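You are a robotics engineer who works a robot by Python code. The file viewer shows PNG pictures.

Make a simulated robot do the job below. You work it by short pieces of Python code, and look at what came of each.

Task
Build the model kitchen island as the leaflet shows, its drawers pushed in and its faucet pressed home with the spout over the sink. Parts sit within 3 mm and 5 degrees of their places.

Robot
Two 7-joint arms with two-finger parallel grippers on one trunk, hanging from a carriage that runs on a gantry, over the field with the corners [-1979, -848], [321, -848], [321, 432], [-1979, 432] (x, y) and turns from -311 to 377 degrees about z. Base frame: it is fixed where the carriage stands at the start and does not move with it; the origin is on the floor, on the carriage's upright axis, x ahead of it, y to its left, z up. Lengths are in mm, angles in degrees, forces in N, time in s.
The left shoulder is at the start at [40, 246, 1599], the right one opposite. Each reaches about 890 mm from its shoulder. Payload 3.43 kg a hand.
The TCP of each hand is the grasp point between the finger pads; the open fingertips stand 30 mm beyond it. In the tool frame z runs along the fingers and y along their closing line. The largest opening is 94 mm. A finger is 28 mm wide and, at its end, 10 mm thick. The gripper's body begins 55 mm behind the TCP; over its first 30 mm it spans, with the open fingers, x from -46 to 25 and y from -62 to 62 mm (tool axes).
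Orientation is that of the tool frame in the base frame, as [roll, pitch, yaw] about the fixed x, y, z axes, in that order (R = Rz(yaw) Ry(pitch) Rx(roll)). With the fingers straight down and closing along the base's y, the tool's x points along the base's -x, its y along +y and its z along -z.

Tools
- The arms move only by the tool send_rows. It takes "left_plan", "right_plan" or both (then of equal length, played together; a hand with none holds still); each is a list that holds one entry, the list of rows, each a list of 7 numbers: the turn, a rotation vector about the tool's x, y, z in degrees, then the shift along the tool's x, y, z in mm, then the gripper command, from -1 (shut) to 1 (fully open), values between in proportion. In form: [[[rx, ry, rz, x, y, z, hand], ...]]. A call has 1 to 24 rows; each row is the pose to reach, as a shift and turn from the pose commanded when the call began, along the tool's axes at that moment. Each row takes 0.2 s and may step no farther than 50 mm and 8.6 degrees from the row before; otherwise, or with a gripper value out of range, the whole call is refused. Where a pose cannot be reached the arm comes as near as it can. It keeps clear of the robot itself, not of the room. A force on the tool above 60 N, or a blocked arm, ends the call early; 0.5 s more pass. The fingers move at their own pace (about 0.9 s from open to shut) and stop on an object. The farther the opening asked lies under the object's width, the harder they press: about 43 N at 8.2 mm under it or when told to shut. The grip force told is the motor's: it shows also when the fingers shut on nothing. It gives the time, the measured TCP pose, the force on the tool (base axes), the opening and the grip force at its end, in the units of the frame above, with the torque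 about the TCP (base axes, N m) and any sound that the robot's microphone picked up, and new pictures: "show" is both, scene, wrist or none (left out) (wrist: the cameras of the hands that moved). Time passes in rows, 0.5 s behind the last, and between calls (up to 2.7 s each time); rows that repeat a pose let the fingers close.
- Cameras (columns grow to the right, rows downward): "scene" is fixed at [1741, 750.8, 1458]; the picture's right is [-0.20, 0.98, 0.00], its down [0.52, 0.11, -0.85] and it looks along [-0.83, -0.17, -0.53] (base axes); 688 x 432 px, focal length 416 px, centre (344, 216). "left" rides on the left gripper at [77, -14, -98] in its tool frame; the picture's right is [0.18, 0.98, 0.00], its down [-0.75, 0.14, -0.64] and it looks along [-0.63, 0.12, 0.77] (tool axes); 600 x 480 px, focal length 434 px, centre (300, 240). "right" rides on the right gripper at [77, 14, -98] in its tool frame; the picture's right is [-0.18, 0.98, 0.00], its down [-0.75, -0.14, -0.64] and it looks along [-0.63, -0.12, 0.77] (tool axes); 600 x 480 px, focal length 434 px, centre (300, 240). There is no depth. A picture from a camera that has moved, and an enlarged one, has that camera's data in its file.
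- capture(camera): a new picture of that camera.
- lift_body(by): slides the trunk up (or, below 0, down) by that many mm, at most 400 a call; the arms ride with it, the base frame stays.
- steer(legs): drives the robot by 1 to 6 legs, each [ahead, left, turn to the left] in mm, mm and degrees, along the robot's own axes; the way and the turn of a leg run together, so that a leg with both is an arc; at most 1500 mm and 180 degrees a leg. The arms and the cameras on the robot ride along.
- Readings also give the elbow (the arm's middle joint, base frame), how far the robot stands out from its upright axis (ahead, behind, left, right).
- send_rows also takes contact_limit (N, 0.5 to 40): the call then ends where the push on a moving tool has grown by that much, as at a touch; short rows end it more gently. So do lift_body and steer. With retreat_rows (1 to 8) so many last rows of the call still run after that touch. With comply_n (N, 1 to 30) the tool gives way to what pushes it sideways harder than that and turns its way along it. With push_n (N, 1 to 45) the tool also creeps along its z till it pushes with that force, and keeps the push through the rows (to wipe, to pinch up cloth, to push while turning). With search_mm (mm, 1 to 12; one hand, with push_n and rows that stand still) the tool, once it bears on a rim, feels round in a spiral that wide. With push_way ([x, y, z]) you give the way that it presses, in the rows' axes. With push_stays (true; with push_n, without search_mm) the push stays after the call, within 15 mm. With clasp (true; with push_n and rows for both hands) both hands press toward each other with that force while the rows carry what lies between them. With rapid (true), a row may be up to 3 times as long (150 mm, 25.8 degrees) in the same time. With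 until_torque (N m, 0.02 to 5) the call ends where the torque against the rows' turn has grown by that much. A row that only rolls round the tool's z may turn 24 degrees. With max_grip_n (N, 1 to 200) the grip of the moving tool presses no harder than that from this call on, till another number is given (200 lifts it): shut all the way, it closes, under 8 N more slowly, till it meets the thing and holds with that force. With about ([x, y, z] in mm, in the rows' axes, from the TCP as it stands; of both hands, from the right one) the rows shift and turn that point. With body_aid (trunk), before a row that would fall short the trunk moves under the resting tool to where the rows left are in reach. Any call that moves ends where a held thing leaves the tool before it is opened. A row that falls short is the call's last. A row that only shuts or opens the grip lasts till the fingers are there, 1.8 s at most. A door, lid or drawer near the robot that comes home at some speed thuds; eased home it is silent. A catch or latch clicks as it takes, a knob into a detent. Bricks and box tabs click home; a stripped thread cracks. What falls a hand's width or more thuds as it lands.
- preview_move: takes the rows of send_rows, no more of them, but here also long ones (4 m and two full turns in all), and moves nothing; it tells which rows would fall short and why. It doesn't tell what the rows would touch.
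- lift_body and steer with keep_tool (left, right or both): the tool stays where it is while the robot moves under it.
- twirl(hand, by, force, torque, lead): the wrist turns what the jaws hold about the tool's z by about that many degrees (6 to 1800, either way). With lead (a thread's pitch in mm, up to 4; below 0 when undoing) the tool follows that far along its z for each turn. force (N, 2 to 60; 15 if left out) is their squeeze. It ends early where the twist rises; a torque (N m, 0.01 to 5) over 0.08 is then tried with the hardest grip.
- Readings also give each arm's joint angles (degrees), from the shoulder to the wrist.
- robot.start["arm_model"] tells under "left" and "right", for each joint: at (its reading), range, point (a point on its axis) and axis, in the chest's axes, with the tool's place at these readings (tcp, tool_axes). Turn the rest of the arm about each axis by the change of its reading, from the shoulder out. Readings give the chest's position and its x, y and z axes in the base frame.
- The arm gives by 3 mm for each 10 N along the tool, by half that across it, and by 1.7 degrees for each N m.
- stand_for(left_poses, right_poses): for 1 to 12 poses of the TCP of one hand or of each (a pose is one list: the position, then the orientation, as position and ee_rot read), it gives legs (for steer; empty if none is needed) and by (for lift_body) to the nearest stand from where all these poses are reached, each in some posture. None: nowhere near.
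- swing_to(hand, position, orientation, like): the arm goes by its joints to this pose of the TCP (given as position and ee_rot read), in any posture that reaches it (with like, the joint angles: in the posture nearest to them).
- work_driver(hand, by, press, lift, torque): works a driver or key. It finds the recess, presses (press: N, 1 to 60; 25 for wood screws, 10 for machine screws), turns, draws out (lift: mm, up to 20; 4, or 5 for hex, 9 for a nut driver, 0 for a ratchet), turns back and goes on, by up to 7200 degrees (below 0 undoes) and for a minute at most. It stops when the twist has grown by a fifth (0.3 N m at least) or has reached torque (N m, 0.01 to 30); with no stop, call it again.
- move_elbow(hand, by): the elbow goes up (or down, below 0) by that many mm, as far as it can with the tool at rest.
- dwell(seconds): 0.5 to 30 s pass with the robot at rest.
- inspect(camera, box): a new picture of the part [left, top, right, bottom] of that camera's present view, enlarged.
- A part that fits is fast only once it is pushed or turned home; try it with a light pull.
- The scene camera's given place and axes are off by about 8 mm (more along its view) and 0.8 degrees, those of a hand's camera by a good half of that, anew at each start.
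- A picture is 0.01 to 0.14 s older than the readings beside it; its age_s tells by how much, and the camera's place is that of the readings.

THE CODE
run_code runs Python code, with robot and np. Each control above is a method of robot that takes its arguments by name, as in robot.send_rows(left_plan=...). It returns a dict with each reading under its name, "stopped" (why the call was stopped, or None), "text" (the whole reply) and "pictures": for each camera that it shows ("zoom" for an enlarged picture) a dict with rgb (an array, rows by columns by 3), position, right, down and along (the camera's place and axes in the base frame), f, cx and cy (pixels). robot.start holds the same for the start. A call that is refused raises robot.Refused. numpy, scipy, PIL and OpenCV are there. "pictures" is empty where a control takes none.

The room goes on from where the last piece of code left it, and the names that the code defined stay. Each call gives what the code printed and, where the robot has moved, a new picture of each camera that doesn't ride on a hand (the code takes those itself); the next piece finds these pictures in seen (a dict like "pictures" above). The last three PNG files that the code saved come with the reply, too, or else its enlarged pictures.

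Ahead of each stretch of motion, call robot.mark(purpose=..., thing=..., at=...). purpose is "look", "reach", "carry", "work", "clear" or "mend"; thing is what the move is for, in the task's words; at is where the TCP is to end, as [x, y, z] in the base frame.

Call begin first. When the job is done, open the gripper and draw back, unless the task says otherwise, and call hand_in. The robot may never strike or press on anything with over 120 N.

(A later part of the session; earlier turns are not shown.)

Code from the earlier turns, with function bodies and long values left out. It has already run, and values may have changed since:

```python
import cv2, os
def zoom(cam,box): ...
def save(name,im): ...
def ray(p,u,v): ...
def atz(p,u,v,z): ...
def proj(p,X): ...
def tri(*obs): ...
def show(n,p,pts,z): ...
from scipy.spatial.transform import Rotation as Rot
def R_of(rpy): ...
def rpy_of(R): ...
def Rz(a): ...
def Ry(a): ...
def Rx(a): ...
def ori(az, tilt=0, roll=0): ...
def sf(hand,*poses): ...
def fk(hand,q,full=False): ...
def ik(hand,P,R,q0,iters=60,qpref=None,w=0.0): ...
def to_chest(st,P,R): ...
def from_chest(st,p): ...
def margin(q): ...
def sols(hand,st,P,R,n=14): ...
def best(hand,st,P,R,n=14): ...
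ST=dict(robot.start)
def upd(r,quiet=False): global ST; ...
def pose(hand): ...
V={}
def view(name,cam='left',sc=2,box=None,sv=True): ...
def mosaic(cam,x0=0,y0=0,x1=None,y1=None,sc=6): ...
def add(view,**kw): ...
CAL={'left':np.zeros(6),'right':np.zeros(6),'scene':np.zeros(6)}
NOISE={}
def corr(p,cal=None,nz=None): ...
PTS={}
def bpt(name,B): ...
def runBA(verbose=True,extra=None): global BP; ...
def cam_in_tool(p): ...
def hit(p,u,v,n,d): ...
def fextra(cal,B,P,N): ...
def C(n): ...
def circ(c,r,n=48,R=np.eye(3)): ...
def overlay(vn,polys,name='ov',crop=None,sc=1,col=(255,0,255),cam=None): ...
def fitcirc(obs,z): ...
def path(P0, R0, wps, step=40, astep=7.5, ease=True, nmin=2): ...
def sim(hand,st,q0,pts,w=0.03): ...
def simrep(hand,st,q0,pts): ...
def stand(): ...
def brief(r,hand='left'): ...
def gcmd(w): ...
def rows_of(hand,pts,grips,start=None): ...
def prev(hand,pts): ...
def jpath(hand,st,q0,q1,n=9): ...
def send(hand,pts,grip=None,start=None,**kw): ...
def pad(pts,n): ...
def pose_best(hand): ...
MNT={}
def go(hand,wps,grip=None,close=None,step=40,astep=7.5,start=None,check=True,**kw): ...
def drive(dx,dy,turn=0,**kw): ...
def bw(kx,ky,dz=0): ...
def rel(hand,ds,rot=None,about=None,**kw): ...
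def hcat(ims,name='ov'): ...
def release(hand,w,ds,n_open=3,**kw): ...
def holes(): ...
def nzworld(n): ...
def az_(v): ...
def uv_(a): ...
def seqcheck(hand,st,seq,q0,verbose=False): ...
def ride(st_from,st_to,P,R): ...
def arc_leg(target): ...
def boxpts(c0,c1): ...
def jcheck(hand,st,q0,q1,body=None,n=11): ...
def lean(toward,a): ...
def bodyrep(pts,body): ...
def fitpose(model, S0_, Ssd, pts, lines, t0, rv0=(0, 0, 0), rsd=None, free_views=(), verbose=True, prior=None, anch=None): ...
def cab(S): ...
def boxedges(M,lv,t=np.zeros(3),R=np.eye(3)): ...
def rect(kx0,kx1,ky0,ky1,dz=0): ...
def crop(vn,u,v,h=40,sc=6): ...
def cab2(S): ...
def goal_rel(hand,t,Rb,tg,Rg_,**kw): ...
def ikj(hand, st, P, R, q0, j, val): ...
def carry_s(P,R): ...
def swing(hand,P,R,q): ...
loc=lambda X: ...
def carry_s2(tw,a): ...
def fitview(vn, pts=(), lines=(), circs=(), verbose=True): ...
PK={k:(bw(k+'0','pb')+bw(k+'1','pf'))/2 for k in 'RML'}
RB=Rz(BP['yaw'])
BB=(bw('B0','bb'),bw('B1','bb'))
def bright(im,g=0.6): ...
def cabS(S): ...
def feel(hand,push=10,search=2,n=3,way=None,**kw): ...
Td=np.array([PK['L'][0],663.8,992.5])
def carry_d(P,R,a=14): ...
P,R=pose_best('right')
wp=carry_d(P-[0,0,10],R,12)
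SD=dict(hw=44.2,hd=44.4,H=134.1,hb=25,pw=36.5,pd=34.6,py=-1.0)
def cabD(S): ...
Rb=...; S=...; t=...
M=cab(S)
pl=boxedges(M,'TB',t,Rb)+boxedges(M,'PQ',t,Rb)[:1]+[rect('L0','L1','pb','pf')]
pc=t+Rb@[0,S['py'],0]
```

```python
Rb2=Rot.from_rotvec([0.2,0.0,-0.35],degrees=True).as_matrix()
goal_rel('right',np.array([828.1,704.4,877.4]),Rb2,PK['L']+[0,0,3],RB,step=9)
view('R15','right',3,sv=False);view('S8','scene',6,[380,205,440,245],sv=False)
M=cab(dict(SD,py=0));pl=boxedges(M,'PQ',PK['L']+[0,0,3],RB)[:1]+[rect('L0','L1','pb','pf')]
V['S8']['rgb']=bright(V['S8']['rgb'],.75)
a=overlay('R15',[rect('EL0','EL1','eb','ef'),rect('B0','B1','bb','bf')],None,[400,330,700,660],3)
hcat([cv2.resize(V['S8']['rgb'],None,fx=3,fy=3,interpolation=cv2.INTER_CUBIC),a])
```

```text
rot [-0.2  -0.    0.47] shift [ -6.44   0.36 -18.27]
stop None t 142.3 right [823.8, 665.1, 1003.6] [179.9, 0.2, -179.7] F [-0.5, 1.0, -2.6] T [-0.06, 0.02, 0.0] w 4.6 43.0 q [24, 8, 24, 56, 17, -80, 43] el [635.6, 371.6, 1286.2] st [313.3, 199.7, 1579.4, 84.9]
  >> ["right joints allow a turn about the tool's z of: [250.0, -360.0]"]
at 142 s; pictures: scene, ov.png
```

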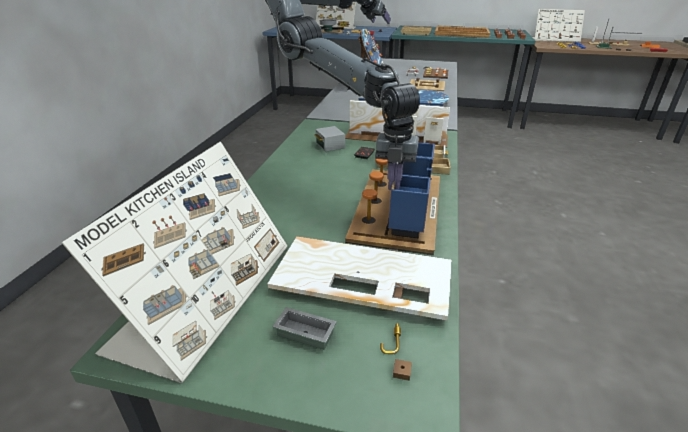

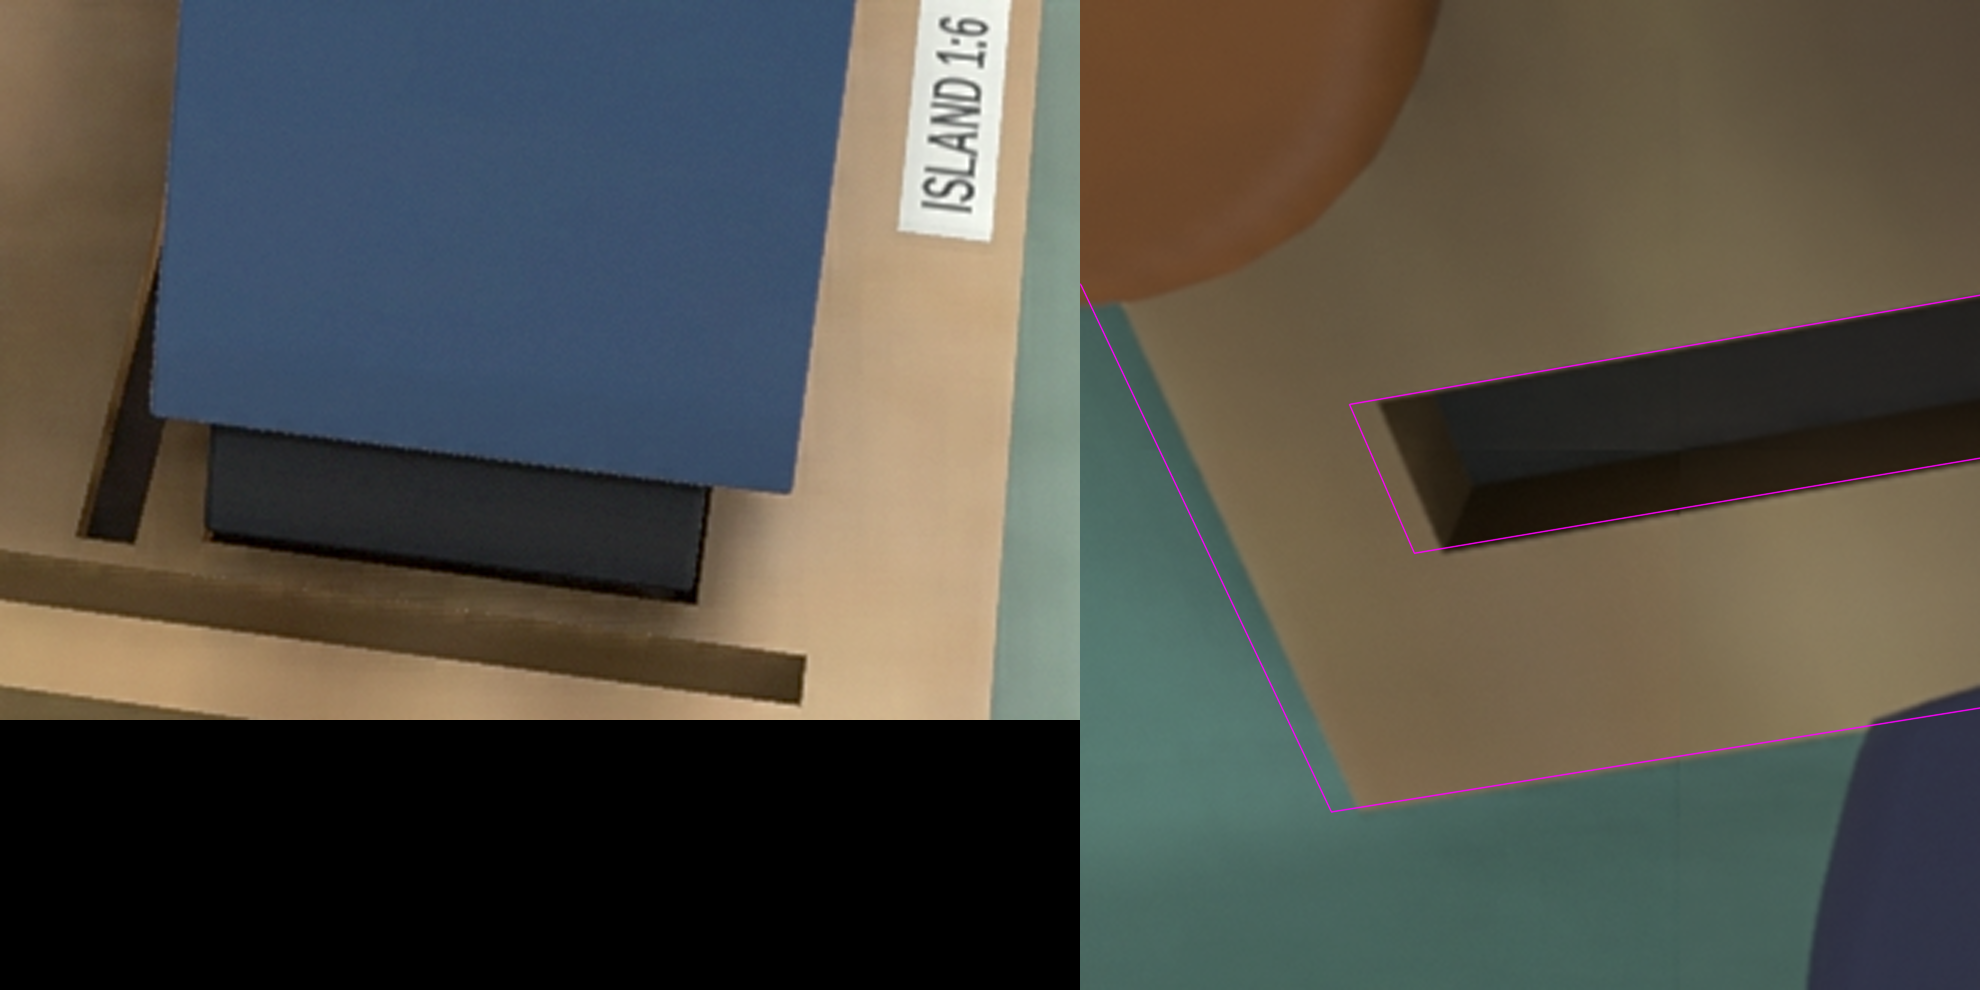

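```python
fitview('R15',pts=[(bw('EL0','eb'),499.3,464),(bw('EL1','eb'),521,514.3),(bw('B1','bb'),493.3,600.3)])
SD2=dict(SD,hb=24.2,pd=34.7,hw=44.1)
t,Rb,S=fitpose(cabD,SD2,dict(py=1),
 [('S8','Bpb',150/3,416/3),('S8','Bpf',792/3,494/3),('S8','Ppb',205/3,530/3),('S8','Ppf',692/3,593/3),('R15','Tmb',739,133),('R15','Tpf',1682,773),('R15','sh',1577,591)],
 [('R15','Tmb','Tpb',752,197),('R15','Tmb','Tpb',835,520),('R15','Tmb','Tmf',1450,0),('R15','Tmf','Tpf',1800,330)],[822,705,860])
d=t+Rb@[0,S['py'],0]-PK['L'];print(d)
```

```text
R15 noise [-1.57  0.11 -0.28 -0.   -0.06 -0.01] res [-0.1  0.5 -0.4 -0.3 -0.7 -0.1]
rms 2.0 [('R15Tpf', np.float64(3.2)), ('R15TmbTmf', np.float64(6.2))]
t [822.82 706.34 857.97] +- [0.48 0.4  0.19] rv [-0.15 -0.36  0.15] +- [0.19 0.21 0.09] {'py': -1.89} {}
[ 1.15980952 -0.30761051  1.84122609]
at 142 s; pictures: none, as the robot has not moved
```

```python
rel('right',[[-0.8,0.2,-0.5],[-0.8,0.2,-13]],step=4,contact_limit=12)
view('S7','scene',6,[365,135,455,250],sv=False)
M=cab(SD2);pl=boxedges(M,'TB',PK['L']+[0,1.3,-10],RB)+[rect('L0','L1','pb','pf')]
hcat([cv2.resize(V['S7']['rgb'],None,fx=1.5,fy=1.5,interpolation=cv2.INTER_CUBIC),overlay('S7',pl,None,sc=1.5)])
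```

```text
stop None t 143.7 right [823.0, 663.9, 993.0] [179.8, 0.0, -179.8] F [-0.9, 0.2, -1.5] T [-0.07, 0.07, 0.02] w 4.6 43.3 q [24, 8, 25, 53, 17, -78, 43] el [633.6, 376.5, 1289.2] st [313.4, 199.8, 1579.4, 84.9]
  >> ["right joints allow a turn about the tool's z of: [250.0, -360.0]"]
at 144 s; pictures: scene, ov.png
```

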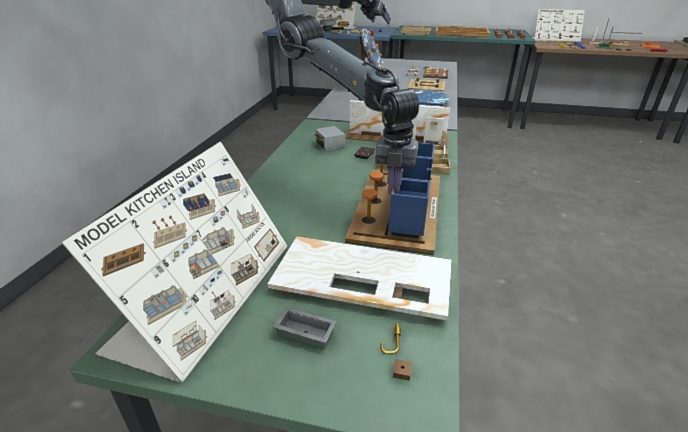

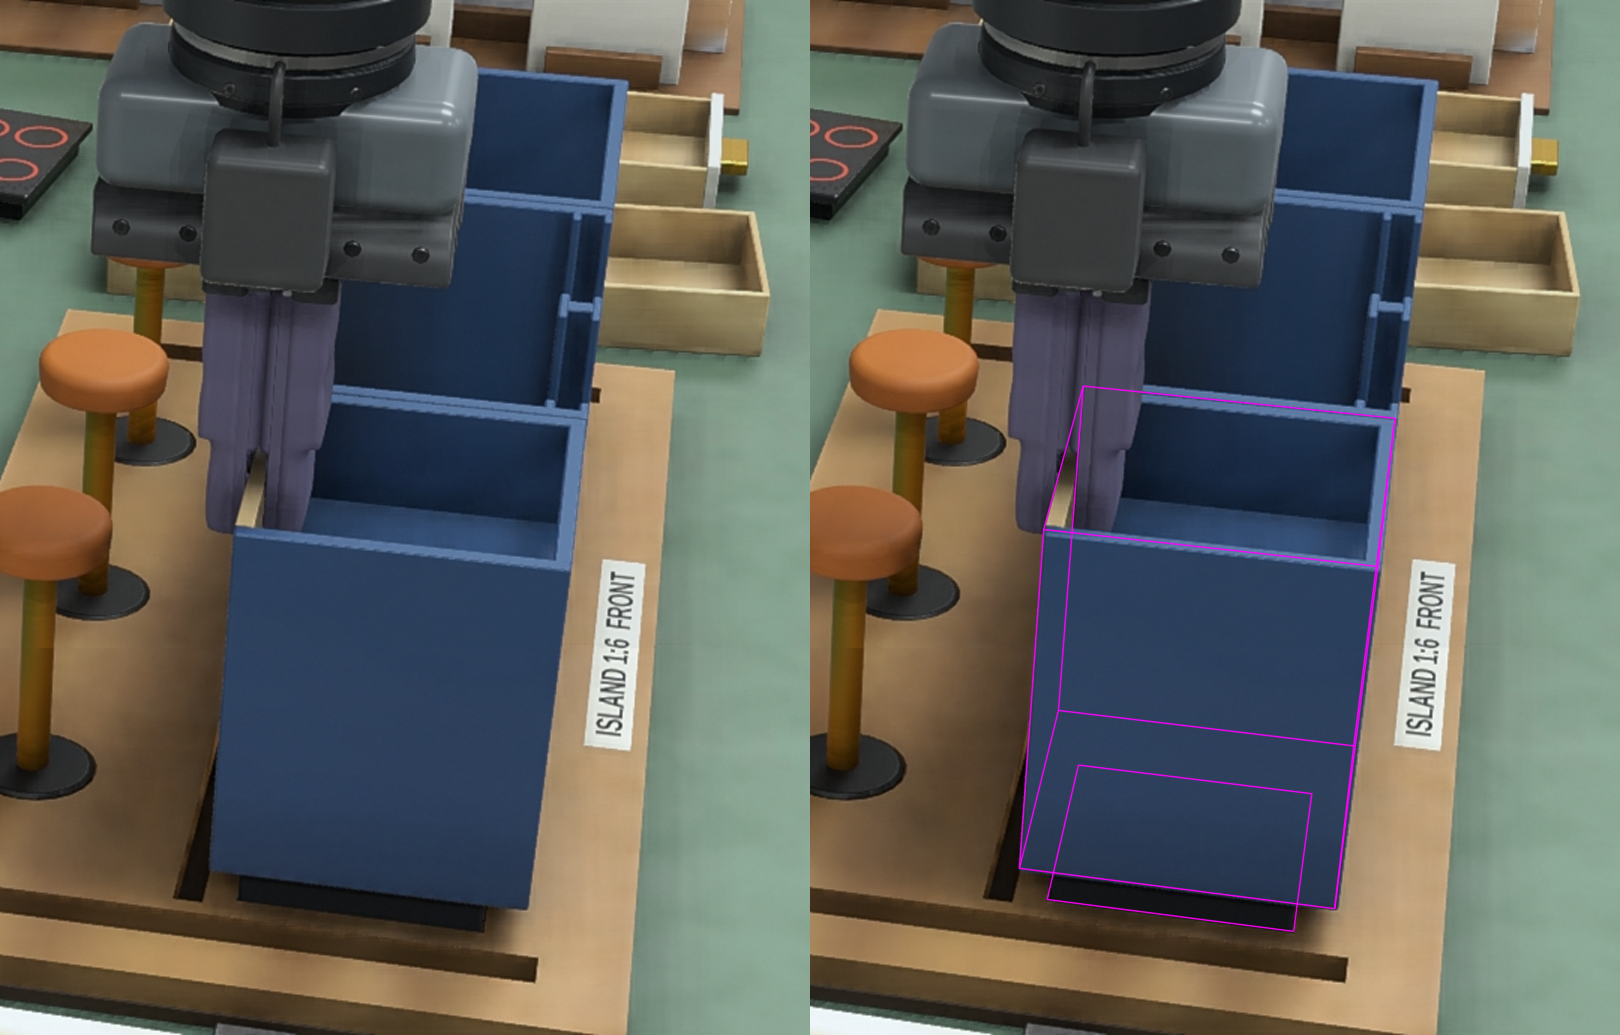

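```python
P,R=pose_best('right')
robot.mark(purpose='clear',thing='drawer cabinet',at=(P+[0,0,60]).round().tolist())
release('right',24,[[0,0,60]])
robot.mark(purpose='reach',thing='back panel',at=[74,592,995])
st=stand();drive(180-st[0],310-st[1])
st=stand();print(st)
Gb=np.array([74,592,1075.])
pts=path(*pose('right'),[(Gb,ori(90))]);simrep('right',st,ST['right_joint angles'],pts);prev('right',pts)
view('S10','scene',6,[335,90,460,160]);
```

```text
stop None t 145.4 right [823.3, 663.7, 1052.3] [179.7, 0.0, -179.8] F [-0.2, 0.5, -0.9] T [-0.01, 0.03, -0.01] w 24.3 0.1 q [21, 8, 21, 66, 20, -89, 42] el [634.9, 360.0, 1280.9] st [313.4, 199.9, 1579.4, 84.9]
  >> ["right joints allow a turn about the tool's z of: [260.0, -330.0]"]
stop None t 147.1 left [-491.9, 542.2, 1231.2] [179.5, -55.4, 159.4] F [0.5, 0.2, 0.2] T [0.04, 0.0, 0.0] w 70.5 0.2 q [-47, 15, 45, 123, 10, -57, -130] el [-184.8, 159.2, 1345.9] st [179.6, 308.1, 1579.3, 84.8]
[179.6, 308.1, 1579.3, np.float64(84.8133521094165)]
  n 18 maxerr 0.2 minmargin 16 minelbow 1239 [  5  -7 -59  89   5 -98  50] [ 365.  376. 1249.]
  preview: every row is in reach
at 147 s; pictures: scene, S10.png
```

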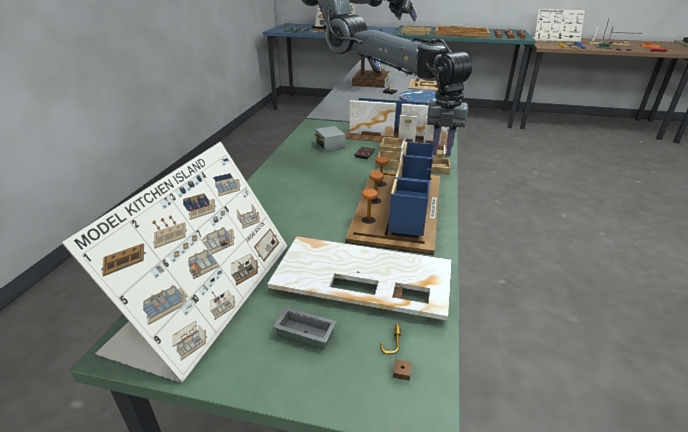

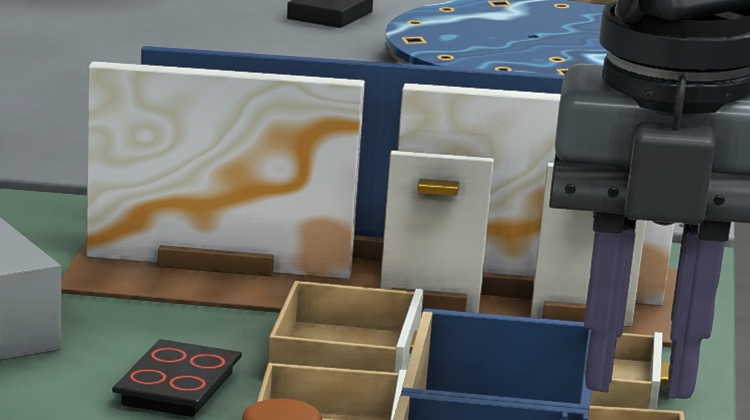

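```python
go('right',[(Gb,ori(90))])
view('R16','right',3);
```

```text
stop None t 151.1 right [73.2, 593.2, 1073.3] [180.0, -0.1, -90.0] F [0.2, 0.1, 0.0] T [0.0, 0.01, 0.01] w 24.3 0.0 q [5, -7, -59, 88, 6, -97, 48] el [361.2, 376.2, 1252.3] st [179.2, 308.4, 1579.3, 84.8]
  >> ["right joints allow a turn about the tool's z of: [80.0, -50.0]"]
at 151 s; pictures: scene, R16.png
```

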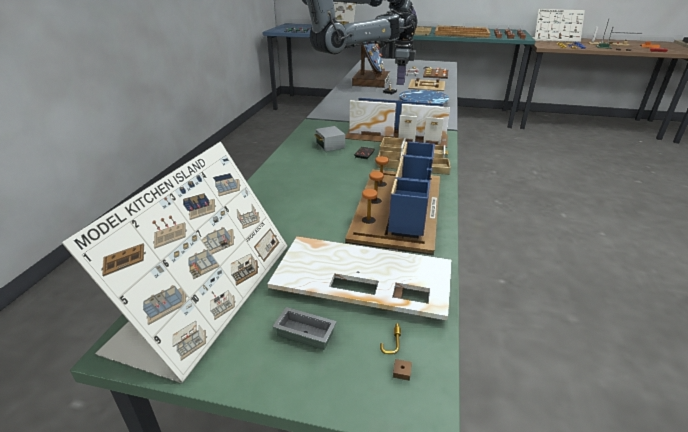

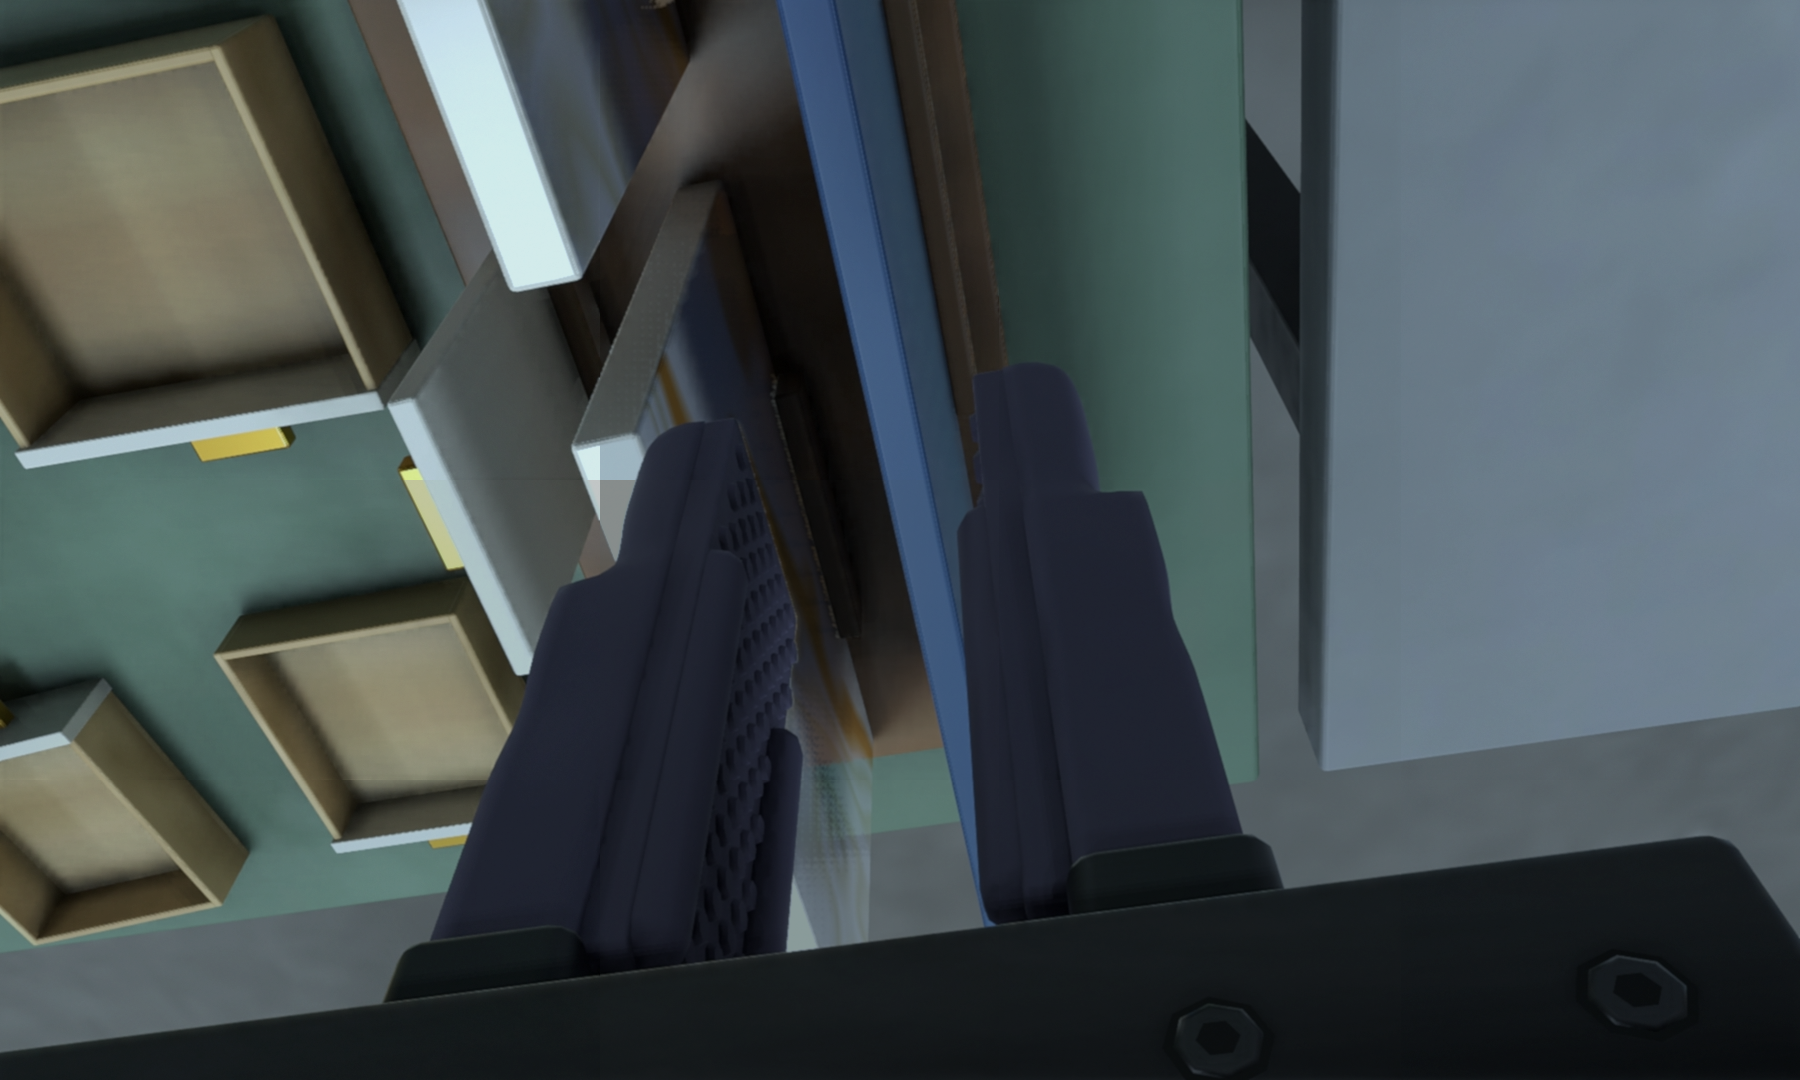

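```python
view('S10','scene',6,[335,90,460,160],sv=False)
hcat([crop('S10',142,50,20,10),crop('S10',648,84,20,10),crop('S10',362,84,20,10),crop('S10',403,88,20,10)],'ov')
hcat([crop('S10',392,154,20,10),crop('S10',492,160,20,10),crop('S10',90,66,20,10),crop('S10',688,107,20,10)],'ov2')
```

```text
at 151 s; pictures: ov.png, ov2.png
```

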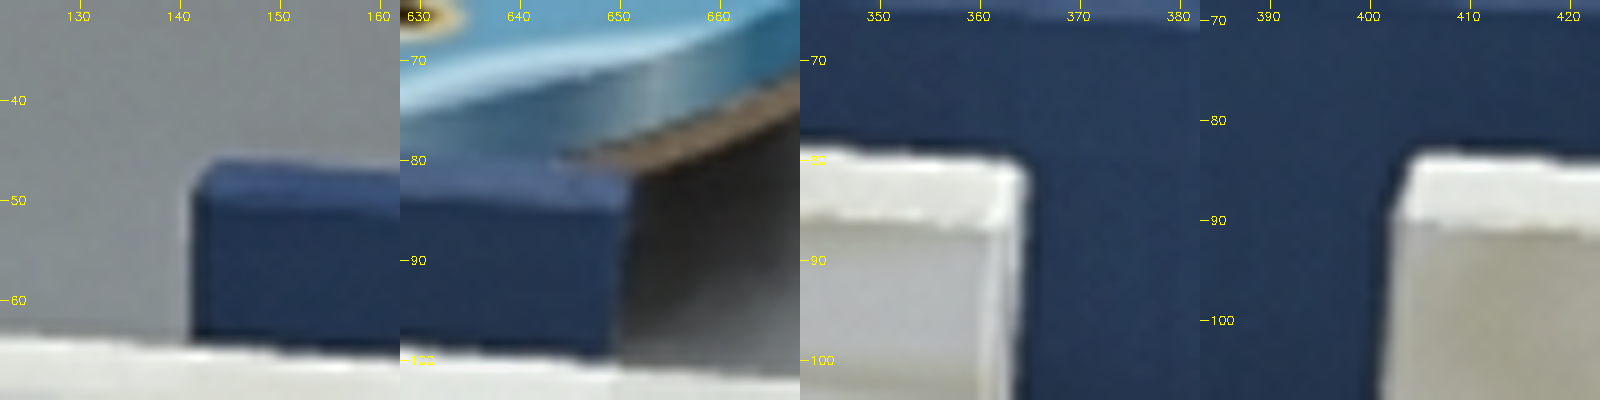

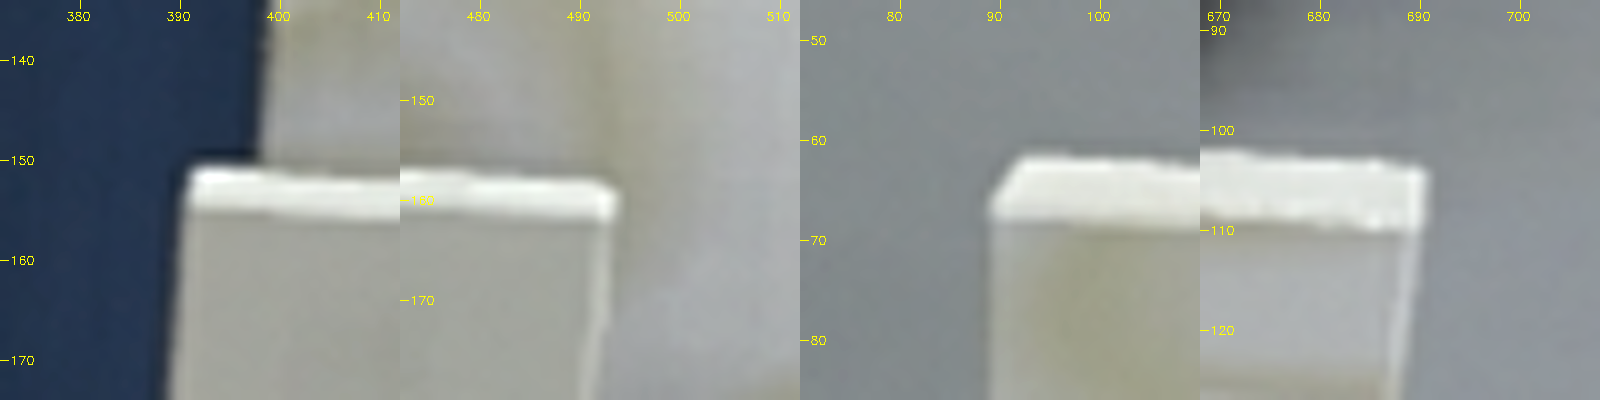

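```python
add('R16',eA_p=(511,293),eA_m=(582,279),eB_p=(571,446),eB_m=(637,432),dA_p=(386,403),dA_m=(414,398),dA_e=(516,676),d1_m=(216,47),d1_fm=(385,408),d3_m=(456,615),d3_p=(215,655))
add('S10',eA_p=(364.5,86),eA_m=(365,80),eB_p=(402,89.5),eB_m=(404.5,83.5),dA_p=(390.3,154.5),dA_m=(391,151),dA_e=(493.5,161))
add('PM',d1_m=(836,342),d1_fm=(963,350),d3_m=(1068,386),d3_p=(1060,431))
runBA(extra=fextra,verbose=False);print(NOISE['R16'].round(2),CAL['right'].round(2))
print({k:PTS[k].round(1).tolist() for k in PTS if k[:2] in('eA','eB','dA','d1','d3')})
def planeof(c,a,b):
    n=np.cross(ray(c,*a),ray(c,*b));n/=np.linalg.norm(n);return n,n@c['position']
c=C('R16');s=C('S10')
n,d=planeof(c,(778,0),(985,925));bp=[hit(s,141,50,n,d),hit(s,651,85,n,d)];print('front edge',np.round(bp,1),np.linalg.norm(bp[1]-bp[0]))
zt=np.mean(bp,0)[2];print([atz(c,*uv,zt).round(1) for uv in[(778,0),(835,0),(900,370),(948,600),(985,925)]])
print([hit(s,*uv,[1,0,0],PTS['eA_p'][0]).round(1) for uv in[(89,67),(690.5,109.5),(86,258),(352,278)]])
print([hit(s,*uv,[1,0,0],PTS['dA_p'][0]).round(1) for uv in[(548,166),(381,288),(417,183),(459,185)]],hit(C('PM'),1191.5,235,[1,0,0],PTS['dA_p'][0]).round(1))
```

```text
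[-0.21 -0.58 -0.12  0.05 -0.02  0.02] [ 3.38  1.91 -0.1   0.09 -0.19  0.19]
{'d1_a': [306.5, 554.2, 871.1], 'eA_p': [128.7, 583.4, 976.9], 'eA_m': [117.0, 583.1, 977.6], 'eB_p': [128.7, 609.6, 976.8], 'eB_m': [117.0, 609.2, 977.1], 'dA_p': [170.8, 608.6, 946.7], 'dA_m': [165.0, 608.5, 947.2], 'dA_e': [170.7, 673.9, 947.2], 'd1_m': [209.9, 556.6, 869.9], 'd1_fm': [209.8, 639.5, 871.9], 'd3_m': [224.3, 709.3, 859.6], 'd3_p': [300.5, 709.1, 860.1]}
front edge [[ 78.7 425.1 976. ]
 [ 79.  767.3 976.3]] 342.15122939139087
[array([ 78.8, 552.5, 976.1]), array([ 71.3, 553.9, 976.1]), array([ 72.7, 607.1, 976.1]), array([ 72.6, 652.2, 976.1]), array([ 79. , 740.4, 976.1])]
[array([128.7, 399.6, 976.8]), array([128.7, 793.2, 976.9]), array([128.7, 398.9, 842.9]), array([128.7, 584.9, 844.9])]
[array([170.8, 708.9, 946.9]), array([170.8, 608.8, 855.7]), array([170.8, 626.8, 929.1]), array([170.8, 653.8, 929.9])] [170.8 773.7 946.1]
at 151 s; pictures: none, as the robot has not moved
```

```python
Gb=np.array([75.5,596.2,997.6])
robot.mark(purpose='reach',thing='back panel',at=Gb.round().tolist())
go('right',[(Gb,ori(90))],grip=gcmd(20),step=25)
view('R17','right',3);view('S11','scene',6,[375,70,435,115],sv=False)
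P,R=pose_best('right');print(P)
tip=[P+R@np.array([sx*14,sy*10,30]) for sx,sy in((1,1),(1,-1),(-1,-1),(-1,1),(1,1))]
overlay('S11',[tip,bp],'ov',sc=3);
```

```text
stop None t 153.2 right [76.7, 594.8, 998.9] [179.9, -0.1, -90.0] F [-0.2, 0.1, -0.3] T [0.03, 0.01, -0.01] w 20.3 0.0 q [4, -8, -58, 76, 6, -85, 47] el [358.6, 378.1, 1250.9] st [179.2, 308.3, 1579.3, 84.8]
  >> ["right joints allow a turn about the tool's z of: [10.0, -120.0]"]
[ 76.50904385 595.3364922  998.99113385]
at 153 s; pictures: scene, R17.png, ov.png
```

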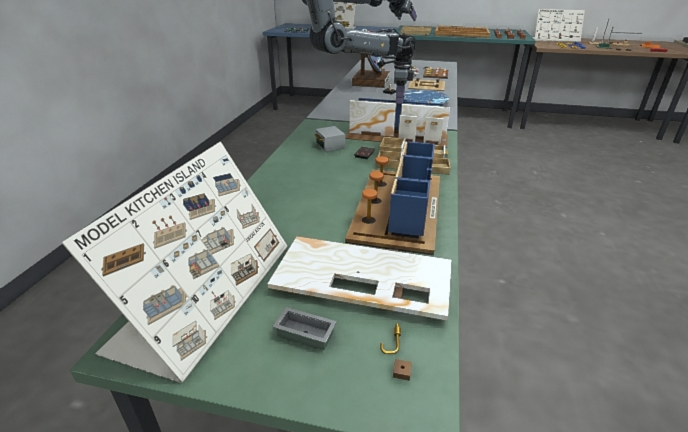

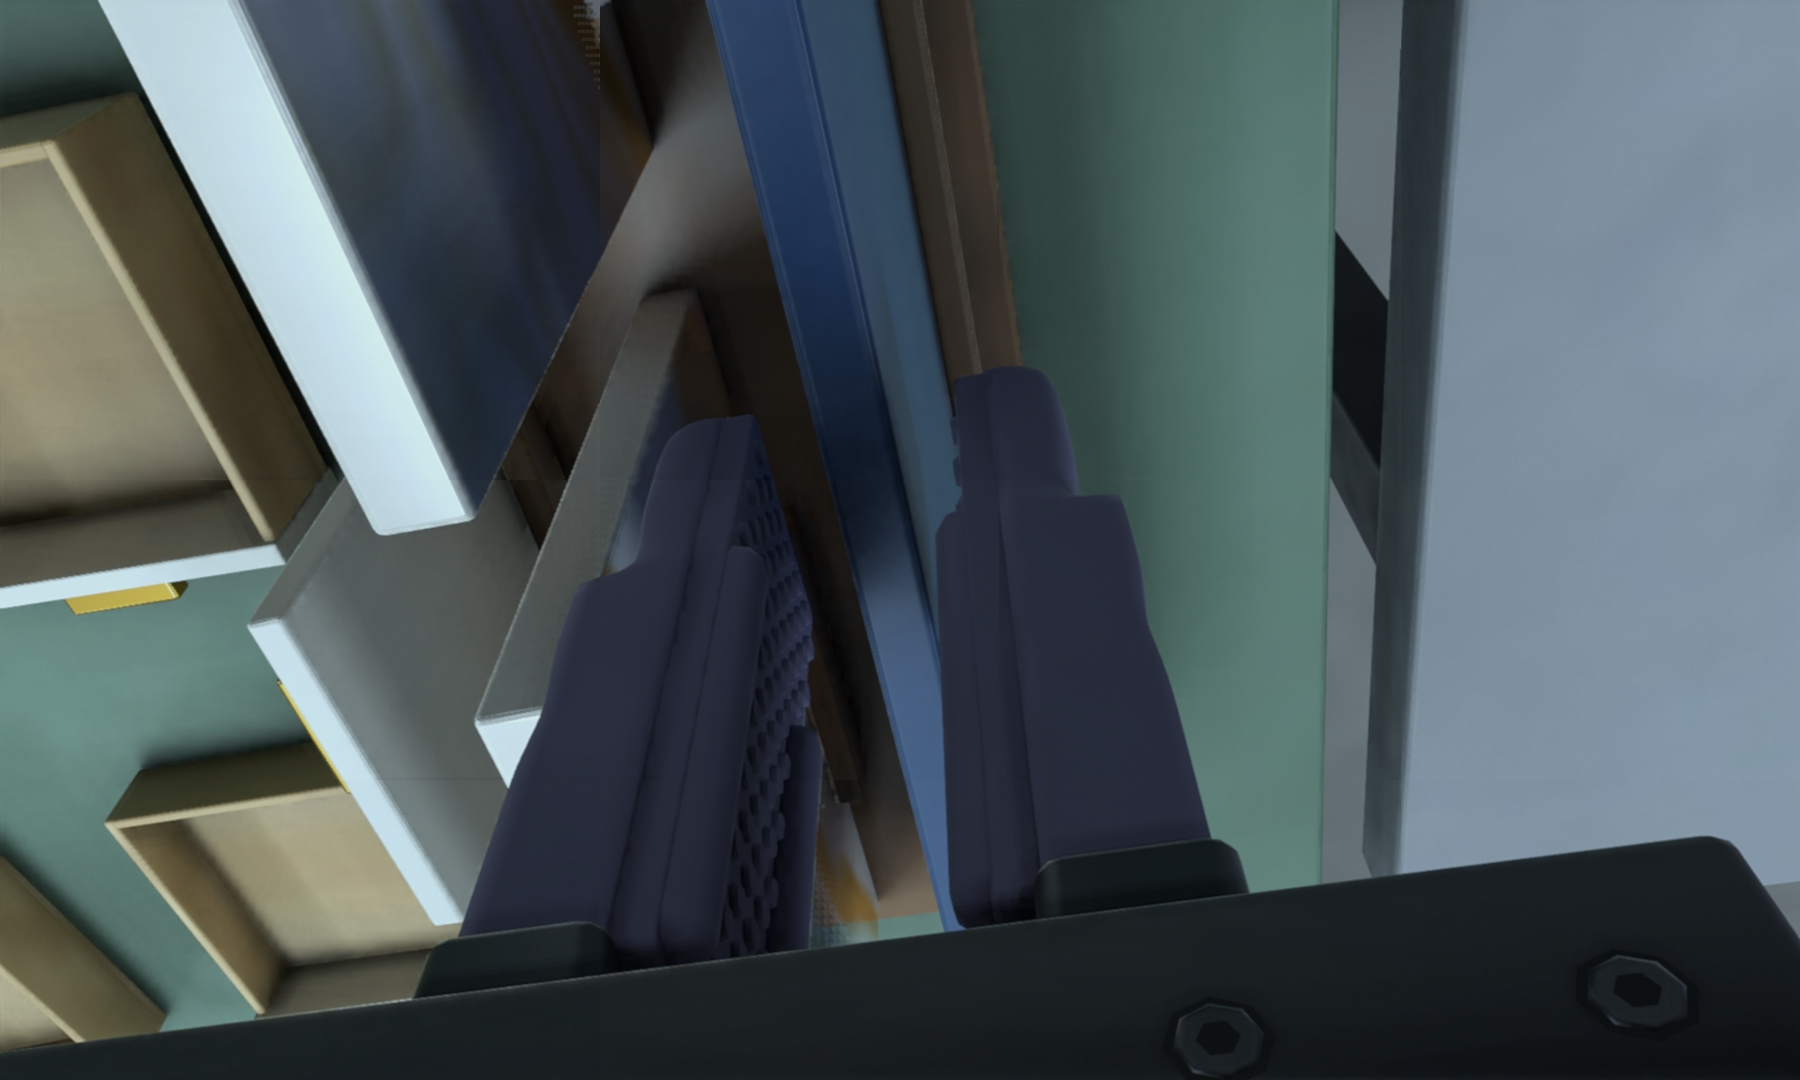

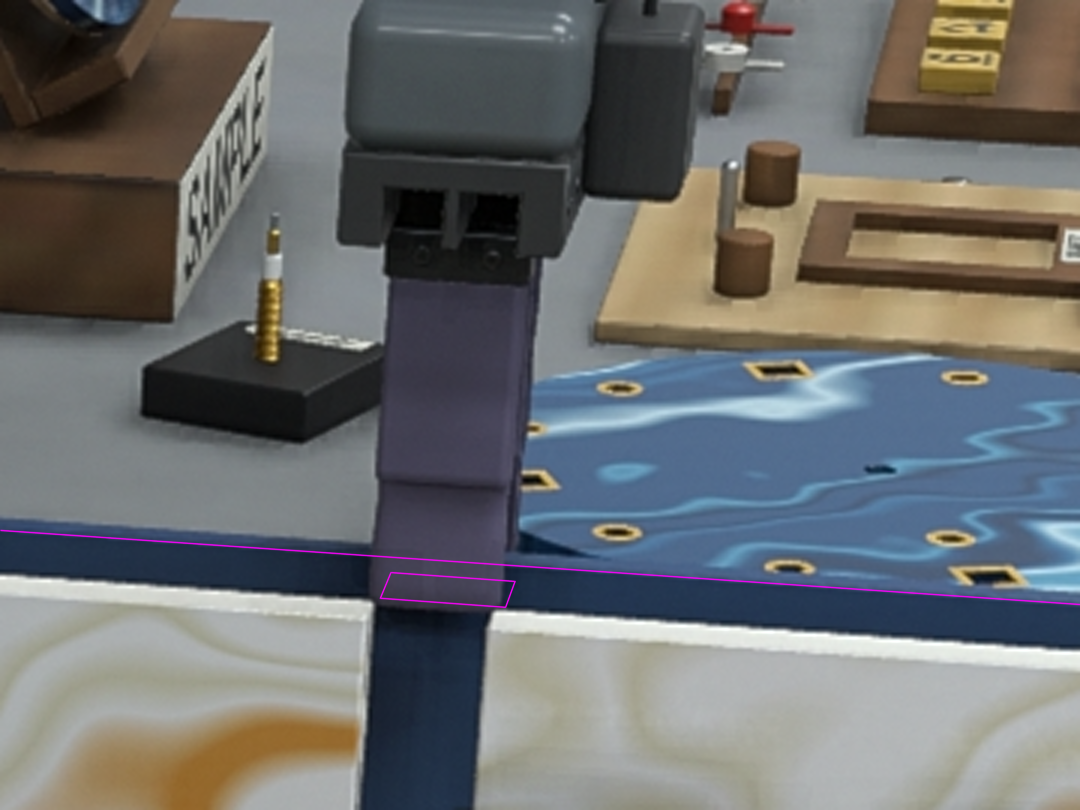

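```python
add('R17',eA_p=(376,537),eA_m=(476,518),eB_p=(474,720),dA_p=(247,626),dA_m=(281,621),dA_e=(436,926),d1_m=(53,141),d3_p=(105,824),d1_fm=(286,565))
runBA(extra=fextra,verbose=False);print(NOISE['R17'].round(2),{k:PTS[k].round(1).tolist() for k in PTS if k[:2] in('eA','eB','dA')})
def tool_from_view(vn):
    p=V[vn];h=p['cam'];c=C(vn);M=np.array([c['right'],c['down'],c['along']]).T
    Mm=MNT[h][1]@Rot.from_rotvec(np.radians(CAL[h][3:])).as_matrix();R=M@Mm.T
    return c['position']-R@(MNT[h][0]+MNT[h][1]@CAL[h][:3]),R
Pv,Rv=tool_from_view('R17');print(Pv.round(1),rpy_of(Rv).round(2))
c=C('R17');s=C('S10');n,d=planeof(c,(706,0),(945,932));bp=[hit(s,141,50,n,d),hit(s,651,85,n,d)];print(np.round(bp,1))
zt=np.mean(bp,0)[2];print([(Rv.T@(atz(c,*uv,zt)-Pv)).round(1) for uv in[(706,0),(797,0),(940,640),(945,932)]])
```

```text
[ 0.17 -0.35 -0.11  0.11 -0.03  0.05] {'eA_p': [129.2, 583.5, 977.0], 'eA_m': [117.6, 583.3, 977.1], 'eB_p': [129.1, 609.9, 976.8], 'eB_m': [117.5, 609.5, 977.2], 'dA_p': [171.1, 609.1, 947.0], 'dA_m': [165.4, 608.8, 947.7], 'dA_e': [171.1, 674.4, 947.0]}
[ 76.1 595.4 998.8] [179.86  -0.25 -89.98]
[[ 79.6 425.6 976.2]
 [ 79.5 767.6 976.4]]
[array([54.9, -3.5, 22.7]), array([53.5,  4. , 22.7]), array([-13.9,   4.4,  22.4]), array([-64. ,  -3.5,  22.2])]
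at 153 s; pictures: none, as the robot has not moved
```

```python
P,R=pose_best('right');send('right',[(P,R)],-1,start=(P,R))
Tb=np.array([691.2,655.6,1002.5])
robot.mark(purpose='carry',thing='back panel',at=Tb.round().tolist())
rel('right',[[0,0,30]],step=14)
view('R18','right',2)
P,R=pose_best('right');st=stand()
wp=[(P+[0,0,90],R),(P+[14,0,122],R),([380,640,1158],ori(45)),(Tb+[-25,-8,152],ori(0)),(Tb+[0,-9,100],ori(0)),(Tb+[0,-7,32],ori(0))]
pts=path(P,R,wp,astep=7,step=42);simrep('right',st,ST['right_joint angles'],pts);prev('right',pts[:24])
bodyB=boxpts([-171,-4,22.5],[171,4,156.5]);bodyrep(pts,bodyB)
```

```text
stop None t 154.0 right [76.7, 594.8, 998.9] [180.0, -0.1, -90.0] F [-0.9, -0.1, -0.1] T [-0.22, 0.01, -0.04] w 7.8 43.0 q [4, -8, -58, 76, 6, -85, 47] el [358.6, 378.1, 1250.9] st [179.2, 308.4, 1579.3, 84.8]
  >> ["right joints allow a turn about the tool's z of: [10.0, -120.0]"]
stop None t 155.1 right [77.6, 593.6, 1031.0] [179.9, -0.1, -90.0] F [-0.3, -0.1, -2.3] T [0.01, 0.0, 0.02] w 7.8 43.2 q [4, -7, -58, 82, 6, -90, 47] el [363.0, 373.2, 1247.5] st [179.1, 308.4, 1579.3, 84.8]
  >> ["right joints allow a turn about the tool's z of: [50.0, -100.0]"]
  n 22 maxerr 0.0 minmargin 1 minelbow 1241 [  5   4  27  86  36 -92  22] [ 468.  378. 1246.]
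  preview: every row is in reach
    [  78.  594. 1052.] [ 73. 423. 895.] [  82.  765. 1030.]
    [  80.  594. 1135.] [ 76. 423. 978.] [  84.  765. 1113.]
    [ 139.  600. 1155.] [104. 431. 999.] [ 174.  769. 1133.]
    [ 221.  616. 1157.] [ 151.  457. 1000.] [ 292.  775. 1135.]
    [ 304.  631. 1158.] [ 204.  487. 1001.] [ 403.  775. 1135.]
    [ 387.  640. 1158.] [ 261.  519. 1001.] [ 513.  762. 1135.]
    [ 471.  643. 1158.] [ 323.  550. 1001.] [ 618.  737. 1135.]
    [ 554.  646. 1157.] [ 393.  583. 1001.] [ 716.  709. 1135.]
    [ 636.  647. 1156.] [466. 623. 999.] [ 806.  672. 1133.]
    [ 688.  647. 1120.] [517. 643. 964.] [ 859.  651. 1098.]
    [ 691.  648. 1047.] [520. 644. 891.] [ 862.  652. 1025.]
at 155 s; pictures: scene, R18.png
```

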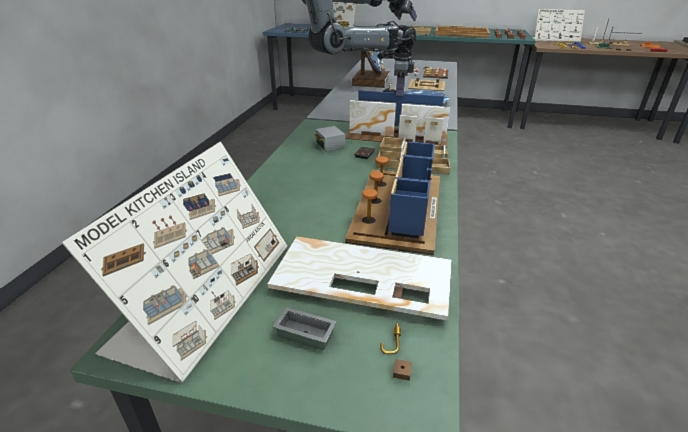

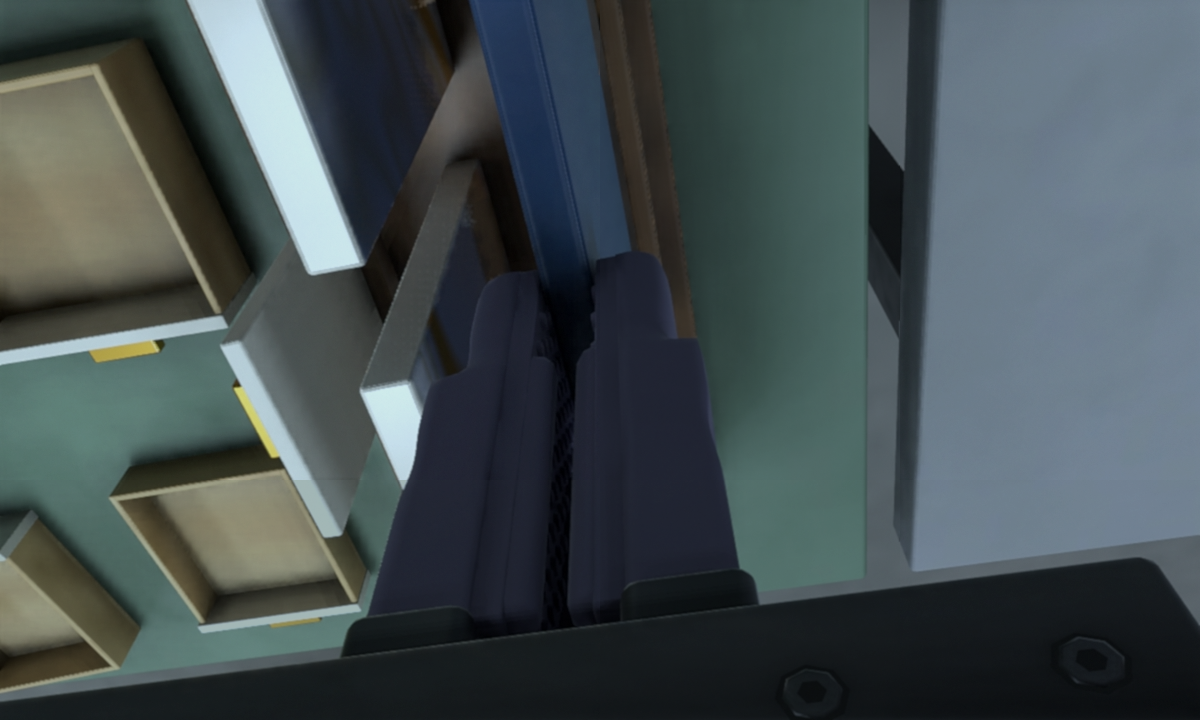

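```python
wp=[(P+[0,0,112],R),(P+[25,2,126],R),([380,640,1158],ori(45)),(Tb+[-25,-9,152],ori(0)),(Tb+[0,-11,110],ori(0)),(Tb+[0,-8,32],ori(0))]
pts=path(P,R,wp,astep=7,step=40);print(len(pts));bodyrep(pts[:8],bodyB)
assert len(pts)<=24
go('right',wp,astep=7,step=40,start=(P,R))
view('R19','right',3);view('S12','scene',6,[360,115,450,250]);
```

```text
23
    [  78.  594. 1050.] [ 73. 423. 894.] [  82.  765. 1028.]
    [  78.  594. 1129.] [ 73. 423. 972.] [  82.  765. 1107.]
    [ 137.  600. 1157.] [ 115.  430. 1000.] [ 159.  771. 1135.]
    [ 214.  615. 1158.] [ 155.  451. 1001.] [ 273.  778. 1135.]
stop None t 160.2 right [689.3, 647.4, 1036.1] [179.7, 0.3, 179.9] F [0.2, 0.2, -1.9] T [0.01, -0.01, -0.04] w 7.8 42.7 q [4, 3, 27, 87, 31, -92, 26] el [464.5, 373.4, 1246.8] st [179.1, 308.4, 1578.9, 84.8]
  >> ["right joints allow a turn about the tool's z of: [190.0, -290.0]"]
at 160 s; pictures: scene, R19.png, S12.png
```

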